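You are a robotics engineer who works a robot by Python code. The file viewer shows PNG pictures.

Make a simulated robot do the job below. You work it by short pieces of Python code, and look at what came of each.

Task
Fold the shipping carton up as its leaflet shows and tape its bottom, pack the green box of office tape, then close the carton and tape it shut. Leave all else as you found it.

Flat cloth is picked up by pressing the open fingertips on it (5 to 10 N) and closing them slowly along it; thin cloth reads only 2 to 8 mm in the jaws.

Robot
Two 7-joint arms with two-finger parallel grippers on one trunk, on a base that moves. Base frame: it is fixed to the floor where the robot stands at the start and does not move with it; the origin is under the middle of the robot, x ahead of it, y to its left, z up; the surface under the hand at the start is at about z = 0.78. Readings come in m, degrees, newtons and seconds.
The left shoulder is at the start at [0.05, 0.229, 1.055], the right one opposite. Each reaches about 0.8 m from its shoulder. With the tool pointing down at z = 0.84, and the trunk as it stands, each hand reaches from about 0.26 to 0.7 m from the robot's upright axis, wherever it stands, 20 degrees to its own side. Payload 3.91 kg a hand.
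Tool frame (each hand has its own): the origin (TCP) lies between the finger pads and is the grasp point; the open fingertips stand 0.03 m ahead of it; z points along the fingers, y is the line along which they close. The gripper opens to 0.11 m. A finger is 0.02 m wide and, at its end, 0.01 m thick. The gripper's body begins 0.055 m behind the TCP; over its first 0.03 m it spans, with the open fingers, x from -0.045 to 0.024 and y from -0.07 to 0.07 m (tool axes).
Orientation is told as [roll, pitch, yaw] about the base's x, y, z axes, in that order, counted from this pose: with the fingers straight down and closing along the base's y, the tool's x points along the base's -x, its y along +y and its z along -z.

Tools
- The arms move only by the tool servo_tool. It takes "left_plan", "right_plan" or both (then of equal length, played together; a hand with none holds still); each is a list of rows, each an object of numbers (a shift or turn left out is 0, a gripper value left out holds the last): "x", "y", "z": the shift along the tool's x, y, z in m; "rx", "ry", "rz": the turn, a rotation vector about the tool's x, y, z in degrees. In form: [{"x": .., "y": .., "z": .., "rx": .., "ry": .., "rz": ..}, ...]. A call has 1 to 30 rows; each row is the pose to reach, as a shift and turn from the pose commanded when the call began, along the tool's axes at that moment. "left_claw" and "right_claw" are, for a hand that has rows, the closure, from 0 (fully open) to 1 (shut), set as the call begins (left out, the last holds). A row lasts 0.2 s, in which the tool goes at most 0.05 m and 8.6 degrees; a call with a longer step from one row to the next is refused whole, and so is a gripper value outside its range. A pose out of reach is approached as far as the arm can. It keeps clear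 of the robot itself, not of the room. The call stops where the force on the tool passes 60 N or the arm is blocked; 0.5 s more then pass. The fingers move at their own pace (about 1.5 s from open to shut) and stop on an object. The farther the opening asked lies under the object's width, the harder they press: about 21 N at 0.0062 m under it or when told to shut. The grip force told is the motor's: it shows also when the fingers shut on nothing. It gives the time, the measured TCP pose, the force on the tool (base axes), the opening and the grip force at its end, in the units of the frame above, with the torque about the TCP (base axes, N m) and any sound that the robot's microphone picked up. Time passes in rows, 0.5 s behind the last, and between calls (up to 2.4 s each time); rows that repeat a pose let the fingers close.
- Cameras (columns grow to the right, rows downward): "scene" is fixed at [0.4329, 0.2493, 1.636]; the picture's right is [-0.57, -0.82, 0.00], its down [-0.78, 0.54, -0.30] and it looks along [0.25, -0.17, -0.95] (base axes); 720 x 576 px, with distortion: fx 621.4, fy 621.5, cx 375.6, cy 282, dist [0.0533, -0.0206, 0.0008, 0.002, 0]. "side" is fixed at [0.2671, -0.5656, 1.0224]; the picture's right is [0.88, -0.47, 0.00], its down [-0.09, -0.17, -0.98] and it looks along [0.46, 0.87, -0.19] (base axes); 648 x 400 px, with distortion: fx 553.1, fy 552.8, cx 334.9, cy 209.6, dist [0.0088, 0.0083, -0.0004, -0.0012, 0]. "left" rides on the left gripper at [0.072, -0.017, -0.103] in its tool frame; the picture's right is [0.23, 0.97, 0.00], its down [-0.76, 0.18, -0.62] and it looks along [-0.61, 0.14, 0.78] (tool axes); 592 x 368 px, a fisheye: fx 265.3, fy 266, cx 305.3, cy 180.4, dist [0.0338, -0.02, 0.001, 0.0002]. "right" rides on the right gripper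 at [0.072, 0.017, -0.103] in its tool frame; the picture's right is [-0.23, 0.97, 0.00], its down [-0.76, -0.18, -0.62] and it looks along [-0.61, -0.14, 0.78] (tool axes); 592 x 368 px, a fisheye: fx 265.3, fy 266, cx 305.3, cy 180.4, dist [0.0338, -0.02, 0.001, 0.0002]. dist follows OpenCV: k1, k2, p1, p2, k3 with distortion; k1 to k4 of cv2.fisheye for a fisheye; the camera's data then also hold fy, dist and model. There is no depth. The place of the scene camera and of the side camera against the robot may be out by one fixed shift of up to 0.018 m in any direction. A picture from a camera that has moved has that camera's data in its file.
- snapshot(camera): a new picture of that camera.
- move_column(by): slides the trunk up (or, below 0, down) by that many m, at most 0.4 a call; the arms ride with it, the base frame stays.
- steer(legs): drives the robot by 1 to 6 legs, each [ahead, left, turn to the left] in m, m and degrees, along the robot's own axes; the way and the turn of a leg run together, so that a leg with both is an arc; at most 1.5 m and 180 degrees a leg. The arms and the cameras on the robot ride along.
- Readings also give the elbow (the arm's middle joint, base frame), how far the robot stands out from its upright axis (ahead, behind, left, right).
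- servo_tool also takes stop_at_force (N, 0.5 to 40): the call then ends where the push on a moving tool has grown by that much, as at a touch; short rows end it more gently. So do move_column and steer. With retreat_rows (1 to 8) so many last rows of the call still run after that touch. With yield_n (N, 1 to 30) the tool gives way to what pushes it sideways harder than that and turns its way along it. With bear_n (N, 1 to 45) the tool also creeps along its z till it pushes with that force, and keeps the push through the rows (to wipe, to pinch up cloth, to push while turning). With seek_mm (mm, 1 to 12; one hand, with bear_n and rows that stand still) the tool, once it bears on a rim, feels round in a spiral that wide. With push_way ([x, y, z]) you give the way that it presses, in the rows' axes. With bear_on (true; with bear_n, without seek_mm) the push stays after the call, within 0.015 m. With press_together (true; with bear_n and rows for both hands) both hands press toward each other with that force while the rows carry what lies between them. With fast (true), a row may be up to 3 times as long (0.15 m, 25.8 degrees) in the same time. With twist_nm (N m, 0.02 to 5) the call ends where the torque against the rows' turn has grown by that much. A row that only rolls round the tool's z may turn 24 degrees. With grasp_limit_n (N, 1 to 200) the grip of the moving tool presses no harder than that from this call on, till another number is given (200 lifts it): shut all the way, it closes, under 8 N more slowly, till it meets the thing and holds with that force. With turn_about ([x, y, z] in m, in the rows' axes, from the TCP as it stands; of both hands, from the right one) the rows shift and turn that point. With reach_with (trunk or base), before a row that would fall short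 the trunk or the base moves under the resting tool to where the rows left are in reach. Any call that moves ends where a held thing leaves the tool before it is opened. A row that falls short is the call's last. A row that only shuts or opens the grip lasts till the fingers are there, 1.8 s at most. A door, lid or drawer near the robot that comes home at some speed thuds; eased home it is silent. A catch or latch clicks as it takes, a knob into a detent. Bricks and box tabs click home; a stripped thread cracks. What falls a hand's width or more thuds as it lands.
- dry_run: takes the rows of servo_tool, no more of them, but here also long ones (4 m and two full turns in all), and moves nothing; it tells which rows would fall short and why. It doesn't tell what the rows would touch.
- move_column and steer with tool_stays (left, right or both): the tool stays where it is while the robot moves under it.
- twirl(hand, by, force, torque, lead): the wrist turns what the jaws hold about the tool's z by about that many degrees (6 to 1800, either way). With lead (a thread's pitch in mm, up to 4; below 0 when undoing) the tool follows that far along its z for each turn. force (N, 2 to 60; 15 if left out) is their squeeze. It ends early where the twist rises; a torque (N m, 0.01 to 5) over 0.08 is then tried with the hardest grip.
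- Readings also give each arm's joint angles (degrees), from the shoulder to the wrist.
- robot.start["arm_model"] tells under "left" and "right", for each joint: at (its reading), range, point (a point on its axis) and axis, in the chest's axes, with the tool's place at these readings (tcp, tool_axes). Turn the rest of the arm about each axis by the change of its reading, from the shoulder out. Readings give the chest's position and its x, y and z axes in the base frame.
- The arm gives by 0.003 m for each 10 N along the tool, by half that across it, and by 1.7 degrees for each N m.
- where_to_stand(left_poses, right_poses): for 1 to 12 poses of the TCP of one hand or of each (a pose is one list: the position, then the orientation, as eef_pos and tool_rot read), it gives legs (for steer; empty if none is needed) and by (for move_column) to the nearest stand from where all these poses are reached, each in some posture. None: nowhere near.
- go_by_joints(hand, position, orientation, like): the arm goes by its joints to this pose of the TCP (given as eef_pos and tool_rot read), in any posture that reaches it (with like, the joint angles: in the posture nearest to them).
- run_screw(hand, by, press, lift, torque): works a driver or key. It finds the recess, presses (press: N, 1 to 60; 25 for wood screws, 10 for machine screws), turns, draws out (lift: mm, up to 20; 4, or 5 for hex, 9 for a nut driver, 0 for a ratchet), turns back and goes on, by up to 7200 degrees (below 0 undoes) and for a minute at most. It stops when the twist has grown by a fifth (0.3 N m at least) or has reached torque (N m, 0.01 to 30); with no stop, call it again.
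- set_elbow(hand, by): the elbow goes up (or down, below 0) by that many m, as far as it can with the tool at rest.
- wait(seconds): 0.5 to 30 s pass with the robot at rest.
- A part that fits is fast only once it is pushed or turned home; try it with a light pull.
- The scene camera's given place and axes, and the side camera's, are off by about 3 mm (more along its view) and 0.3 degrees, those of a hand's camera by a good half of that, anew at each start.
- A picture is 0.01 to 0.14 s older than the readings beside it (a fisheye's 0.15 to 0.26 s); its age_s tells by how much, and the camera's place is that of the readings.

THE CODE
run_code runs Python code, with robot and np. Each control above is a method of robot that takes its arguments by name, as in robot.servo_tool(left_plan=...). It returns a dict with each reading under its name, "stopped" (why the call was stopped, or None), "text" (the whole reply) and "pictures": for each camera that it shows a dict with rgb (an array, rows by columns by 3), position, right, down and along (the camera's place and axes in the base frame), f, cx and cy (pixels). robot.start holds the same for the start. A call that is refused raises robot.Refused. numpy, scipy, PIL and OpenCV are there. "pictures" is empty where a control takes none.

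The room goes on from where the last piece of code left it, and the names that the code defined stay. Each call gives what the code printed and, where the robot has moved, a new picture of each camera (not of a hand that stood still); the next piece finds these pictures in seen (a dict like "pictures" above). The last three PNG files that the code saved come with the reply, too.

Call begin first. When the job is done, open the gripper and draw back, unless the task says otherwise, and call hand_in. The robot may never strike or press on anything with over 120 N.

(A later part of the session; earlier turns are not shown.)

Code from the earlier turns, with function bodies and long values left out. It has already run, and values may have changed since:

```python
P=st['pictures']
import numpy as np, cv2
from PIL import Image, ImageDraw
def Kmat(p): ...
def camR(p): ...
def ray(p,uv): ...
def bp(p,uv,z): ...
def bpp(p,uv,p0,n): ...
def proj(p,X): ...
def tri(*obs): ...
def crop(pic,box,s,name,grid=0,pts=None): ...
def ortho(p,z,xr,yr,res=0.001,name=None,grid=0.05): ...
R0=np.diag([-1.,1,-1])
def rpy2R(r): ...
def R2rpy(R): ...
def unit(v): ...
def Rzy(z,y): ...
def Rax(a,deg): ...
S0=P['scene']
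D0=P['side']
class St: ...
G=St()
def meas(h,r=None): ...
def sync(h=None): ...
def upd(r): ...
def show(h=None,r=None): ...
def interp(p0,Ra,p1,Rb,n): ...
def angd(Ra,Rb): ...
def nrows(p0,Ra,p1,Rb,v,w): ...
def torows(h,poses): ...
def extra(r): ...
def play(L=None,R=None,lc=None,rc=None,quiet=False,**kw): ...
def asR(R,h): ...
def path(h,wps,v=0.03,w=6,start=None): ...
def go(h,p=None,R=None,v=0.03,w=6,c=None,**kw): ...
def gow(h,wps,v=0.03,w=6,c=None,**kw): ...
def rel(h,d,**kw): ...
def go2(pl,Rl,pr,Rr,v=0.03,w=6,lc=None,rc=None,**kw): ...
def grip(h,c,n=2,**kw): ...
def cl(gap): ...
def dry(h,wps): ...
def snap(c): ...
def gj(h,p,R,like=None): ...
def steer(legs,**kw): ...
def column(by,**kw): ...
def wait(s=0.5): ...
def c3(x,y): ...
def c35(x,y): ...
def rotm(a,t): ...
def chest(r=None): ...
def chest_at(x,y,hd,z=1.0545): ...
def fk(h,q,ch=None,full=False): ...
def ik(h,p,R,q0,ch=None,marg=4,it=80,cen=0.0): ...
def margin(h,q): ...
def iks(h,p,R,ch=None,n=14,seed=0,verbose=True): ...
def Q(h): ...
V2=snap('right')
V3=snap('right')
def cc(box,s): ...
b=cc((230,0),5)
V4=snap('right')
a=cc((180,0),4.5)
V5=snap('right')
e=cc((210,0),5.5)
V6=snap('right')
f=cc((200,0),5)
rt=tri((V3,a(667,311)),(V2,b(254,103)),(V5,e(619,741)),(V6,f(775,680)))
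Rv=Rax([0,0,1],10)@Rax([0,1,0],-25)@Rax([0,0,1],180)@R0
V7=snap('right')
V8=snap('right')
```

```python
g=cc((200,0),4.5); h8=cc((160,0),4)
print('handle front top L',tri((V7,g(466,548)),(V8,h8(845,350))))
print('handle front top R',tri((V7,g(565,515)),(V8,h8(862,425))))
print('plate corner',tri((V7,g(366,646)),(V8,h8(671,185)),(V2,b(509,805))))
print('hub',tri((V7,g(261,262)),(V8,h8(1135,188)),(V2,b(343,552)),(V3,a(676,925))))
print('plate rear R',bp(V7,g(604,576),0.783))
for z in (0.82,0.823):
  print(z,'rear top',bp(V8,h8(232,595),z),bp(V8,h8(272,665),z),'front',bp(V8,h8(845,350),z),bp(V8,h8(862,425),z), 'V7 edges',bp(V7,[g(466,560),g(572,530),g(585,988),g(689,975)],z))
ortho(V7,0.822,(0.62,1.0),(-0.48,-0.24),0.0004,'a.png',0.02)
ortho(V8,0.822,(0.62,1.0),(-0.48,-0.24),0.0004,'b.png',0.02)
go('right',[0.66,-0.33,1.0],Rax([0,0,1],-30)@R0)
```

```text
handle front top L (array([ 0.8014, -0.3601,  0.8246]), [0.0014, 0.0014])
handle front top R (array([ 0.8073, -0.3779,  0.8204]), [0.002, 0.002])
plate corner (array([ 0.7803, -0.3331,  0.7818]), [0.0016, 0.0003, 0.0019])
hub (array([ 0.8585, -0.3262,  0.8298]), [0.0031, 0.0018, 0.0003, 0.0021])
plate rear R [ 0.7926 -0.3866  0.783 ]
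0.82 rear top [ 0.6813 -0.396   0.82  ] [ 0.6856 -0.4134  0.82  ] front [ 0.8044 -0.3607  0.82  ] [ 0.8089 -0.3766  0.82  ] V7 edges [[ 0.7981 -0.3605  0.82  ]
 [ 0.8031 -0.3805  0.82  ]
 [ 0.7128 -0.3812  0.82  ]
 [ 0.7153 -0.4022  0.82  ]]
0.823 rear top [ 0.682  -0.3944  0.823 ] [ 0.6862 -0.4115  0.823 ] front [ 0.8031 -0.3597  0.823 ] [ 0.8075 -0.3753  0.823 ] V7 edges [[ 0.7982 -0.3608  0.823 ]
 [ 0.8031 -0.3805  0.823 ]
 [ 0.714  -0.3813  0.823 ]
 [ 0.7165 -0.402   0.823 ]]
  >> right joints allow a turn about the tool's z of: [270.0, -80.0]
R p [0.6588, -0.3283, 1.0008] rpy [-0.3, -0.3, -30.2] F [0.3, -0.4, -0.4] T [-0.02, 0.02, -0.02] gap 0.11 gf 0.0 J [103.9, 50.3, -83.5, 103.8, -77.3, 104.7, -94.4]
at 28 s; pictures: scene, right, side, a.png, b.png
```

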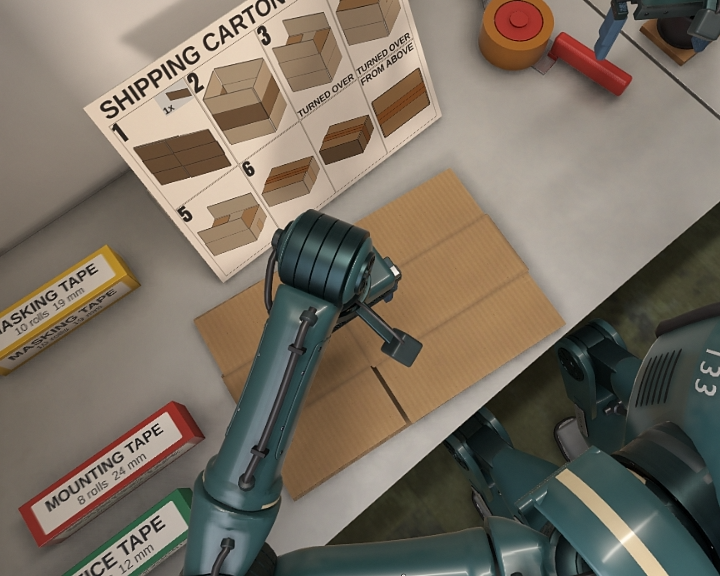

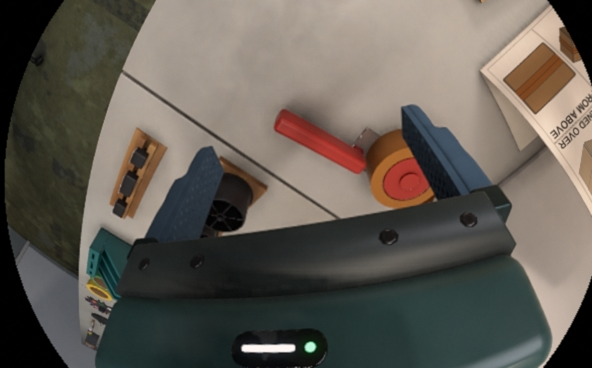

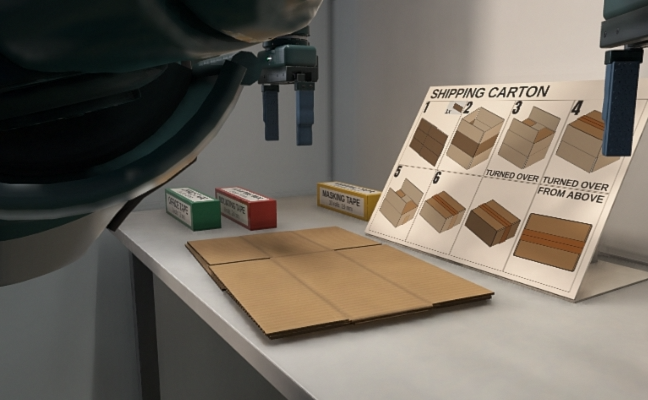

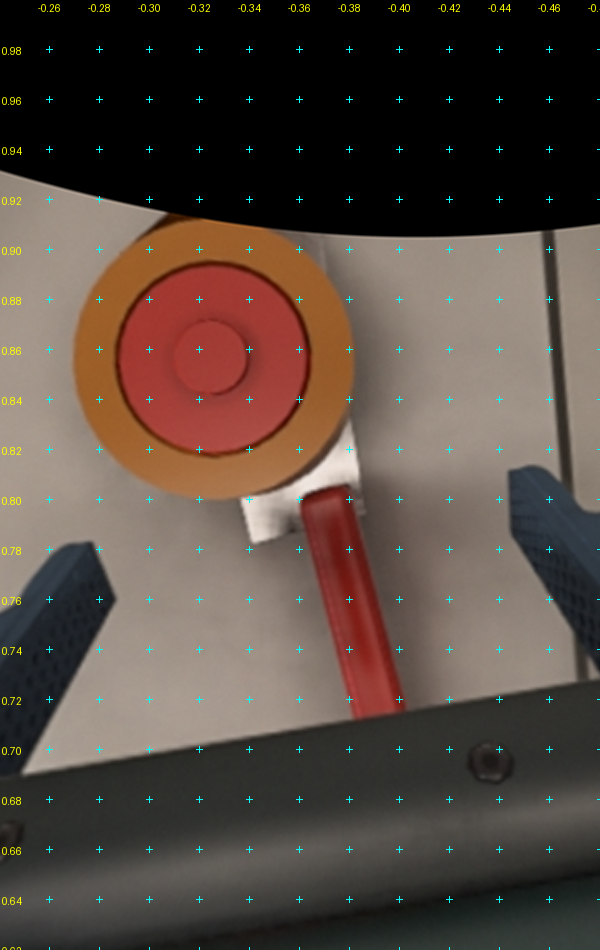

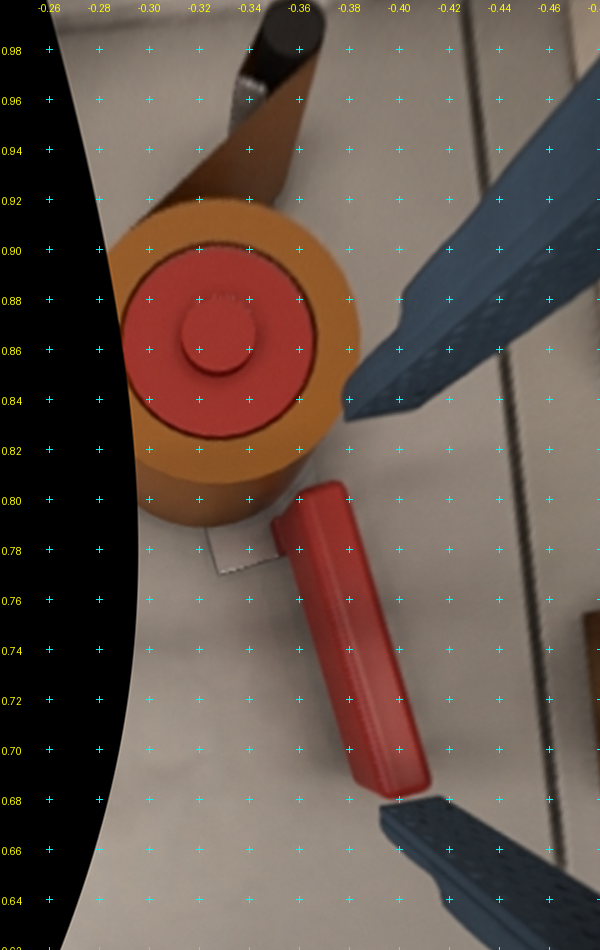

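```python
L0=P['left']; Rr0=P['right']
print('sill corner',tri((L0,(557,264)),(D0,(139,122))))
print('table left corner',tri((L0,(531,147)),(D0,(104,214))), bp(L0,(531,147),0.78))
print('wall-floor',bp(L0,[(428,5),(412,60)],0))
print('back corner',bp(D0,(333,196),0.78))
steer([[-0.24,0.17,0]])
show()
Rf=rpy2R([0,-60,0])
iks('right',[0.44,0.0,0.835],Rf)
iks('left',[0.44,0.25,0.835],Rf)
```

```text
sill corner (array([0.4431, 0.631 , 0.9832]), [0.0052, 0.0052])
table left corner (array([0.3691, 0.6619, 0.7971]), [0.0011, 0.0011]) [0.3724 0.6848 0.78  ]
wall-floor [[0.1595 0.7331 0.    ]
 [0.4077 0.7505 0.    ]]
back corner [0.948  0.7374 0.78  ]
None [-0.0137, 0.0723, -0.2] [-0.0116, 0.0724, 1.0582]
L p [0.3563, 0.3501, 0.9865] rpy [-0.2, -0.1, -0.1] F [-0.5, -0.8, 0.5] T [0.01, -0.02, 0.0] gap 0.1099 gf 0.1 J [82.4, 63.2, -56.6, 119.6, 100.6, -114.7, 57.7]
R p [0.4241, -0.1576, 1.0014] rpy [-0.3, -0.5, -30.3] F [0.2, 0.0, -0.3] T [-0.04, -0.02, 0.0] gap 0.11 gf 0.0 J [104.0, 50.3, -83.5, 103.7, -77.3, 104.7, -94.4]
   [ 12.   9. -42. 126. -25. -84.  39.] margin 18 elbow [ 0.118 -0.193  0.761]
   [ 101.   18. -129.  126. -158.   87.  -51.] margin 6 elbow [ 0.334 -0.237  1.106]
   [  8.  30. -30. 134.  -7. -77.  43.] margin 10 elbow [0.097 0.447 0.79 ]
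   [ 33.  49. -58. 134.  -2. -80.  71.] margin 10 elbow [0.164 0.525 0.883]
at 30 s; pictures: scene, right, left, side
```

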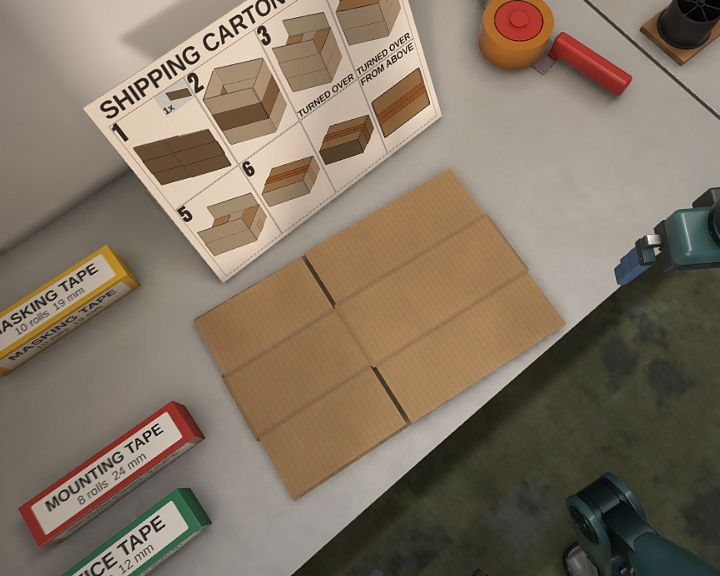

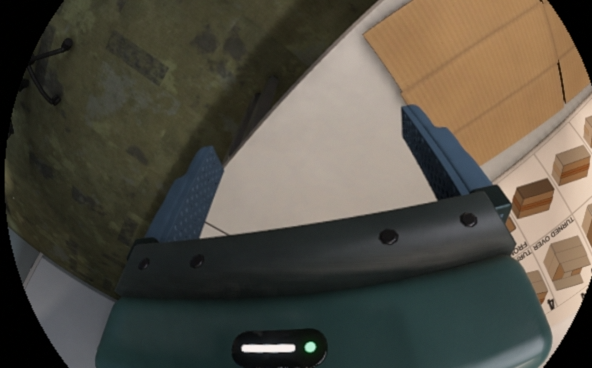

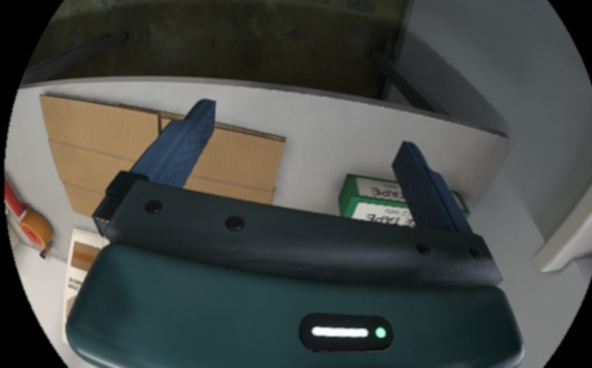

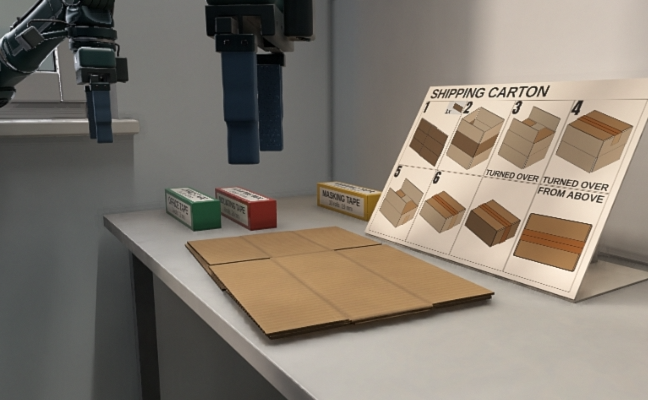

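```python
L1=snap('left')
print(G.last['stands out'],G.last['left_elbow'])
crop(L0,(492,180,592,300),8,'a.png',20); crop(L1,(492,180,592,300),8,'b.png',20)
steer([[-0.10,-0.10,0]])
L2=snap('left'); crop(L2,(442,100,592,330),5,'c.png',20)
show()
```

```text
[0.485, 0.295, 0.569, 0.519] [0.1952, 0.5682, 1.0509]
None [-0.1118, -0.0216, -0.0] [-0.1107, -0.0276, 1.0588]
L p [0.2565, 0.251, 0.988] rpy [-0.1, 0.0, -0.1] F [0.0, -0.1, -0.2] T [0.02, -0.03, -0.01] gap 0.1099 gf 0.1 J [82.4, 63.2, -56.6, 119.5, 100.6, -114.7, 57.7]
R p [0.3258, -0.2578, 1.0016] rpy [-0.4, -0.3, -30.3] F [0.4, -0.1, -0.5] T [0.03, 0.01, 0.01] gap 0.11 gf 0.0 J [104.0, 50.3, -83.5, 103.7, -77.2, 104.7, -94.4]
at 32 s; pictures: scene, right, left, side, a.png, b.png, c.png
```

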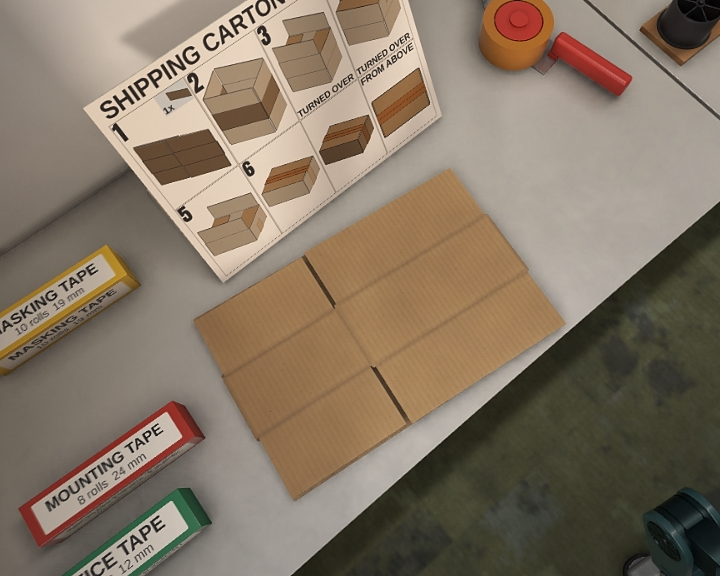

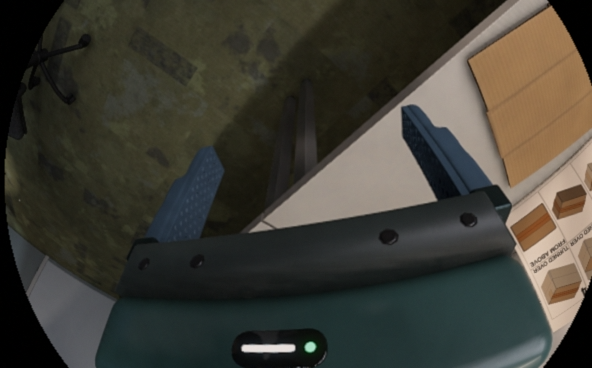

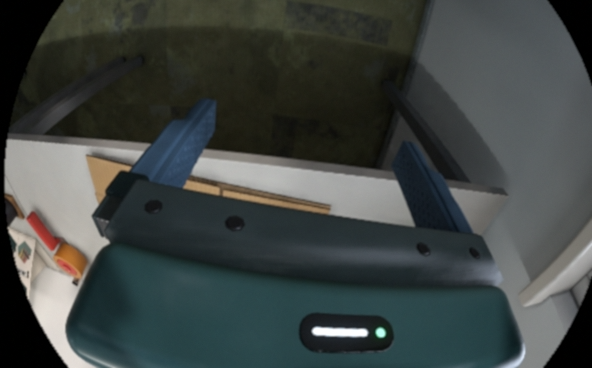

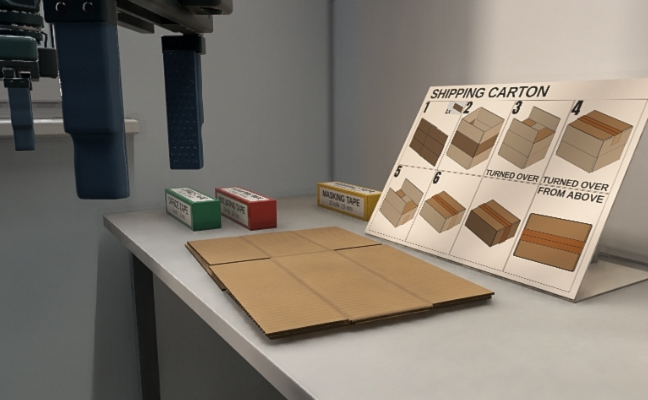

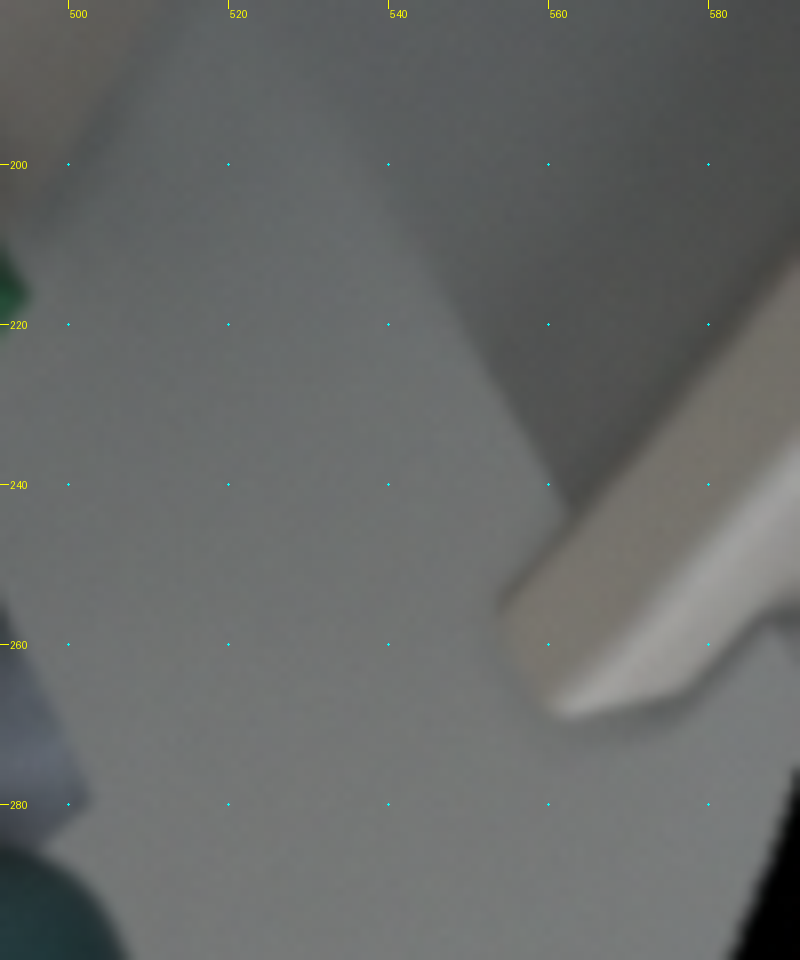

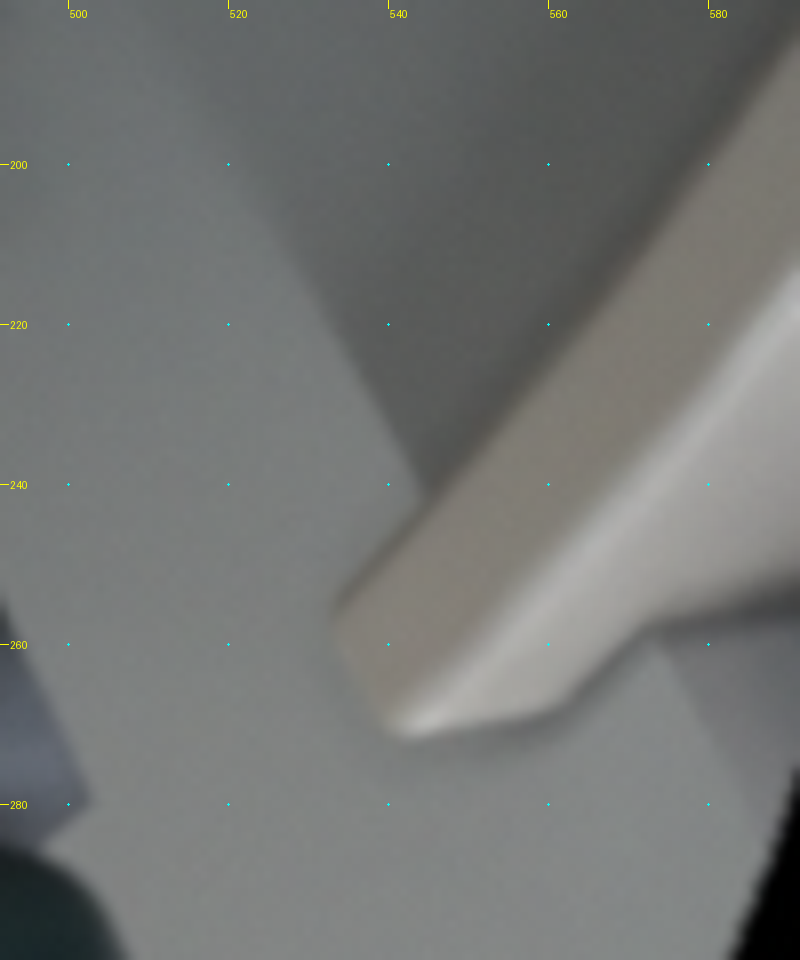

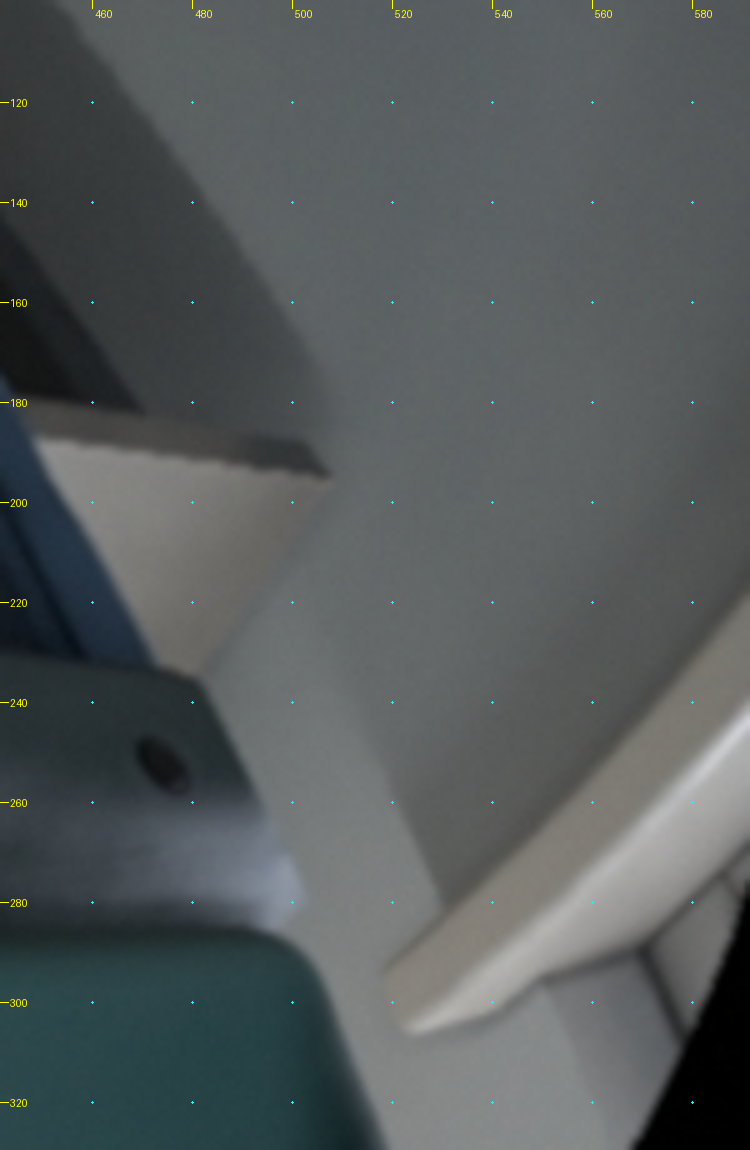

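```python
print('sill',tri((L0,(560.5,268.5)),(L1,(540.5,271)),(L2,(523,305.5))))
print('table corner',tri((L0,(531,147)),(L1,(511,139)),(L2,(507.5,195))))
dry('right',[([0.40,-0.05,0.95],[0,-30,0]),([0.42,0.03,0.84],Rf)])
gow('right',[([0.40,-0.05,0.95],[0,-30,0]),([0.42,0.03,0.84],Rf)])
E1=snap('right'); crop(E1,(60,40,560,240),2.6,'a.png',20); print(E1['position'])
```

```text
sill (array([0.4557, 0.6864, 0.9742]), [0.0036, 0.0069, 0.0033])
table corner (array([0.3707, 0.6925, 0.777 ]), [0.0035, 0.0086, 0.0051])
every row is in reach
  >> right joints allow a turn about the tool's z of: [250.0, -130.0]
R p [0.4218, 0.03, 0.8397] rpy [0.8, -60.2, -0.6] F [-0.6, 0.1, 0.1] T [0.0, 0.01, 0.02] gap 0.11 gf 0.0 J [89.6, 1.6, -111.7, 94.0, -153.3, 81.4, -69.5]
[0.2947 0.0475 0.8269]
at 35 s; pictures: scene, right, side, a.png
```

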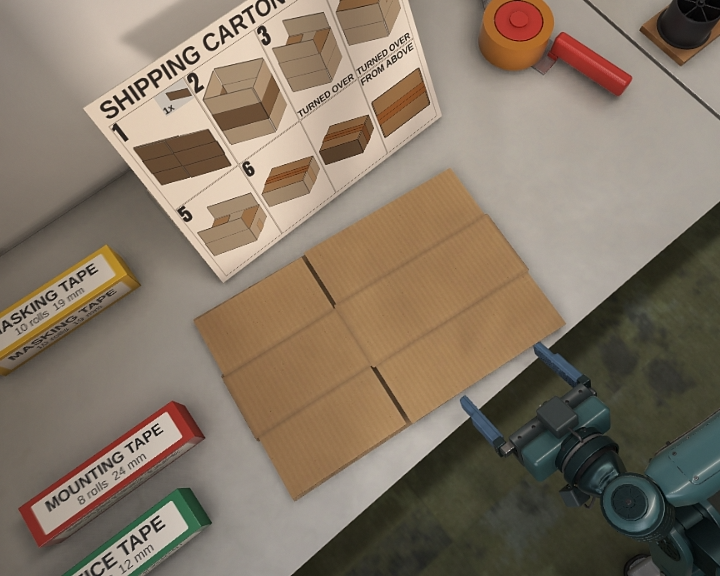

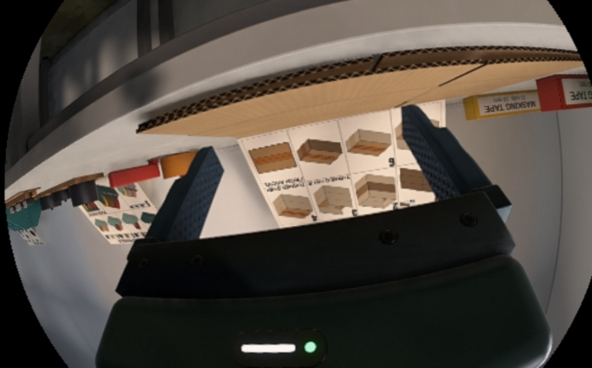

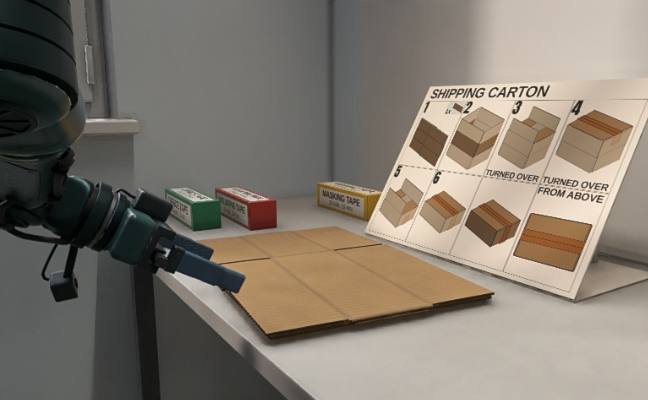

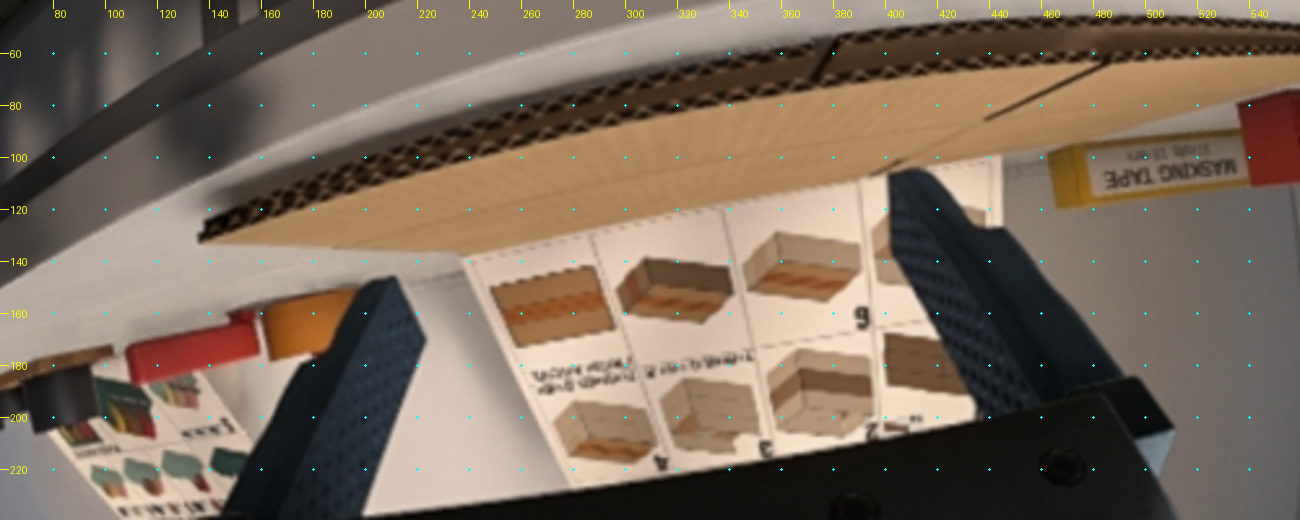

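```python
lib4=r'''
def rect(p,o,ex,ey,ur,vr,res=0.0005,name=None,grid=0.02):
    # plane o+u*ex+v*ey ; u to the right, v up
    o=np.array(o,float);ex=np.array(ex,float);ey=np.array(ey,float)
    us=np.arange(ur[0],ur[1],res); vs=np.arange(vr[1],vr[0],-res); U,V=np.meshgrid(us,vs)
    X=o+U.reshape(-1,1)*ex+V.reshape(-1,1)*ey
    uv=proj(p,X).reshape(U.shape+(2,)).astype(np.float32)
    im=Image.fromarray(cv2.remap(p['rgb'],uv[...,0],uv[...,1],cv2.INTER_CUBIC)); d=ImageDraw.Draw(im)
    if grid:
        for u in np.arange(np.ceil(ur[0]/grid)*grid,ur[1],grid):
            c=(u-ur[0])/res; d.text((c-12,2),'%.2f'%u,fill=(255,255,0))
            for v in np.arange(np.ceil(vr[0]/grid)*grid,vr[1],grid):
                r=(vr[1]-v)/res; d.line([c-2,r,c+2,r],fill=(0,255,255)); d.line([c,r-2,c,r+2],fill=(0,255,255))
        for v in np.arange(np.ceil(vr[0]/grid)*grid,vr[1],grid): d.text((2,(vr[1]-v)/res-5),'%.2f'%v,fill=(255,255,0))
    if name: im.save(name)
    return im
def cc(box,s): return lambda x,y:(box[0]+x/s-.5,box[1]+y/s-.5)
def view(p,target,fov=50,size=900,name=None,up=(0,0,1),pts=None,lines=None,gamma=1.0,asp=0.75):
    # virtual pinhole view aimed at target
    al=unit(np.array(target)-p['position']); rt=unit(np.cross(al,up)); dn=np.cross(al,rt); H=int(size*asp)
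    f=size/2/np.tan(np.radians(fov/2)); U,V=np.meshgrid(np.arange(size)-size/2,np.arange(H)-H/2)
    X=p['position']+al+U.reshape(-1,1)/f*rt+V.reshape(-1,1)/f*dn
    uv=proj(p,X).reshape(U.shape+(2,)).astype(np.float32)
    a=cv2.remap(p['rgb'],uv[...,0],uv[...,1],cv2.INTER_CUBIC)
    if gamma!=1: a=(255*(a/255.)**gamma).astype(np.uint8)
    q=dict(position=p['position'],right=rt,down=dn,along=al,f=f,fy=f,cx=size/2,cy=H/2,dist=np.zeros(5),model='radial',rgb=a)
    im=Image.fromarray(a); d=ImageDraw.Draw(im)
    if pts is not None:
        for x,y in np.atleast_2d(proj(q,pts)): d.line([x-5,y,x+5,y],fill=(255,0,255)); d.line([x,y-5,x,y+5],fill=(255,0,255))
    for A,B in (lines or []):
        w=proj(q,[A,B]); d.line([*w[0],*w[1]],fill=(0,255,255))
    if name: im.save(name)
    return q
'''
open('lib4.py','w').write(lib4); exec(lib4)
rect(E1,[0.4585,0,0],unit([-0.033,-1,0]),[0,0,1],(-0.30,0.12),(0.75,0.83),0.0003,'a.png',0.01*2)
E1s=snap('scene'); E1d=snap('side')
go('right',[0.50,0.10,0.95],[0,-10,0])
E2=snap('right'); ortho(E2,0.795,(0.42,0.80),(-0.15,0.40),0.0005,'b.png'); ortho(S0,0.795,(0.42,0.80),(-0.15,0.40),0.0005,'c.png')
```

```text
>> right hand out of reach, approached as far as the arm can: row 8 (row 8: joint 2 at its end (1 is at the shoulder); short by 0.004 m and 1.0 degrees) | right joints allow a turn about the tool's z of: [300.0, -40.0]
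  !! right off by [-0.0133 -0.0113 -0.0141] 6.6
  STOPPED: None
R p [0.4867, 0.0887, 0.9359] rpy [-0.1, -16.6, 0.0] F [-0.2, 0.6, -0.6] T [0.0, -0.02, 0.02] gap 0.11 gf 0.1 J [96.0, -23.6, -88.1, 23.2, -99.5, 83.4, -133.0]
at 37 s; pictures: scene, right, side, a.png, b.png, c.png
```

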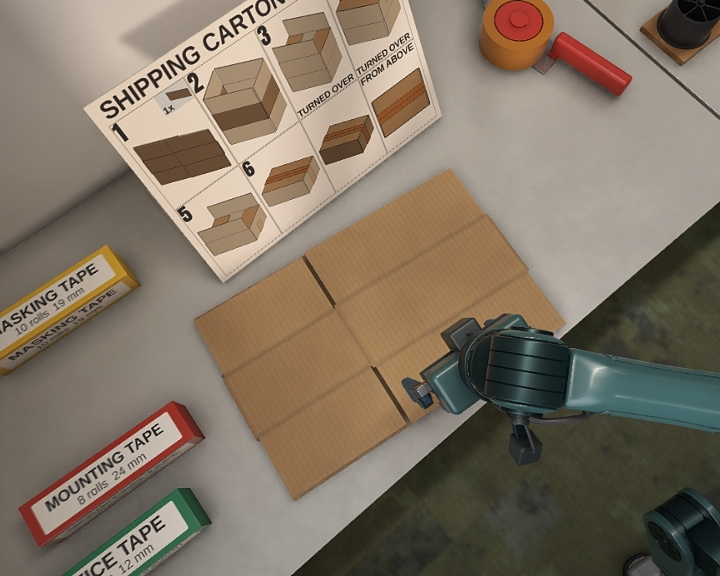

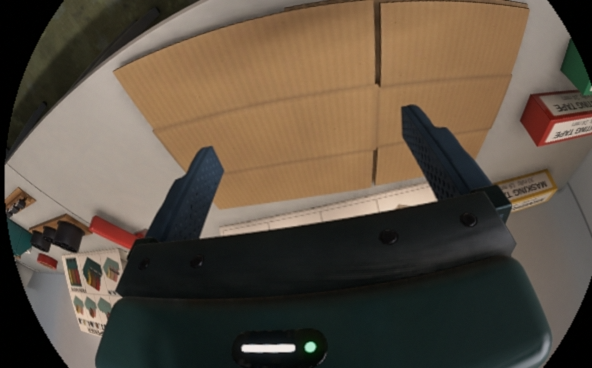

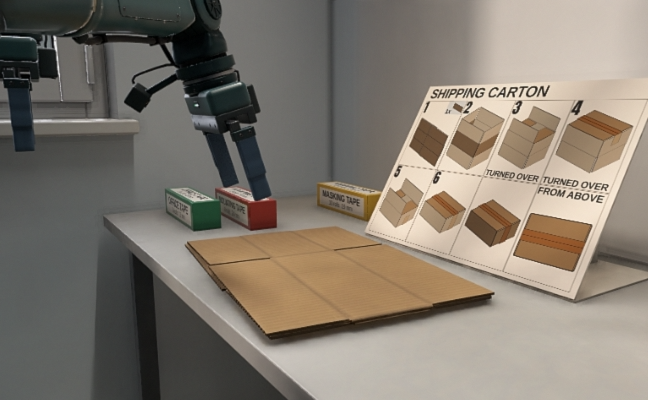

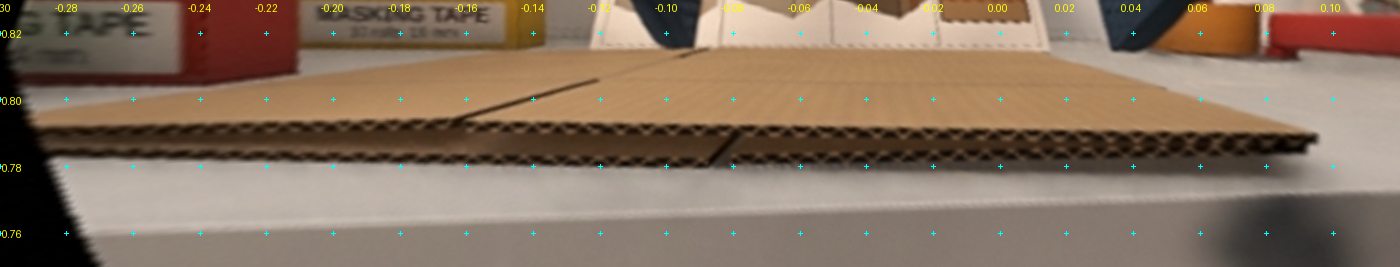

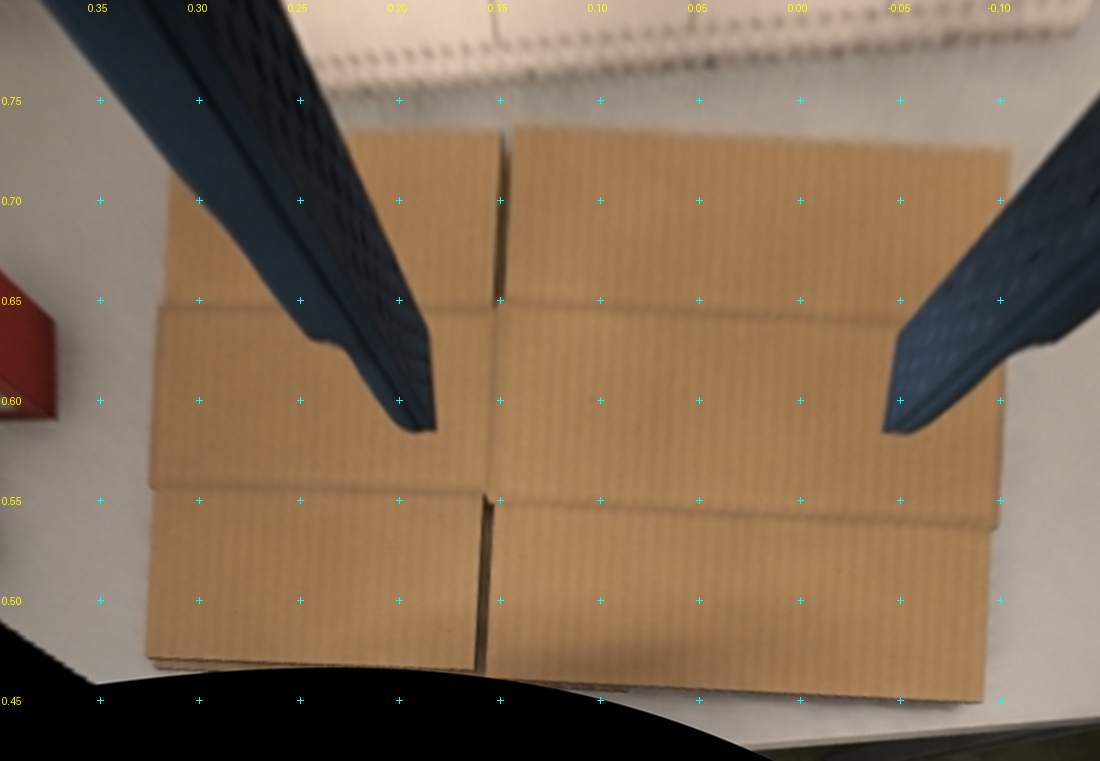

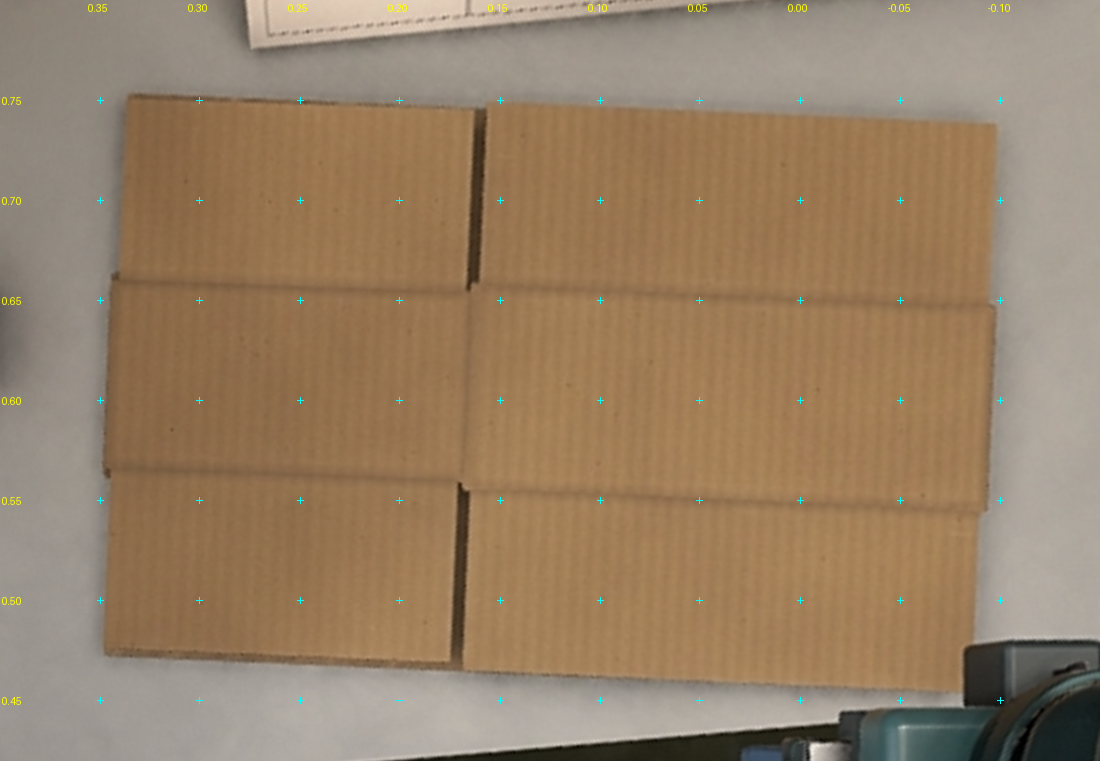

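```python
go('right',[0.42,-0.10,0.98],[0,-15,0],quiet=True)
steer([[0.20,0.05,0]])
go2([0.56,0.30,1.0],[0,-8,0],[0.55,-0.05,0.98],[0,-10,0])
C1=snap('left');C2=snap('right')
go2([0.60,0.42,0.97],[-15,0,-20],[0.62,-0.16,0.95],[15,0,25])
C3=snap('left');C4=snap('right')
ims=[ortho(c,0.791,(0.42,0.80),(-0.15,0.40),0.0008) for c in (C1,C2,C3,C4)]
def tile(ims,nc,name):
    w=max(i.width for i in ims);h=max(i.height for i in ims);T=Image.new('RGB',(w*nc,h*((len(ims)+nc-1)//nc)))
    for k,i in enumerate(ims): T.paste(i,(w*(k%nc),h*(k//nc)))
    T.save(name)
tile(ims,2,'a.png')
```

```text
>> right joints allow a turn about the tool's z of: [290.0, -50.0]
None [0.0878, 0.0209, -0.2] [0.0866, 0.0218, 1.0576]
  >> left joints allow a turn about the tool's z of: [210.0, -120.0] | right joints allow a turn about the tool's z of: [280.0, -60.0]
L p [0.5582, 0.3003, 0.999] rpy [0.0, -7.9, 0.1] F [-0.3, 0.1, -0.1] T [0.03, -0.03, -0.02] gap 0.1099 gf 0.0 J [91.9, 55.4, -69.0, 101.8, 89.9, -106.4, 46.1]
R p [0.5501, -0.0483, 0.9798] rpy [-0.1, -10.2, -0.1] F [-0.3, 0.8, 0.0] T [-0.02, 0.01, 0.03] gap 0.11 gf 0.1 J [101.5, 26.1, -84.8, 99.2, -87.9, 95.5, -107.0]
  >> left joints allow a turn about the tool's z of: [160.0, -170.0] | right joints allow a turn about the tool's z of: [350.0, -10.0]
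L p [0.5979, 0.4186, 0.9699] rpy [-15.3, -0.3, -20.0] F [-0.1, 0.2, 0.2] T [0.04, 0.02, 0.0] gap 0.1099 gf 0.1 J [87.1, 56.1, -67.6, 67.4, 96.5, -109.6, -5.0]
R p [0.6205, -0.1594, 0.9503] rpy [15.4, 0.1, 25.3] F [0.2, -0.6, 0.4] T [-0.02, 0.01, -0.02] gap 0.11 gf 0.1 J [91.5, 35.4, -79.7, 74.3, -76.8, 97.3, -164.4]
at 44 s; pictures: scene, right, left, side, a.png
```

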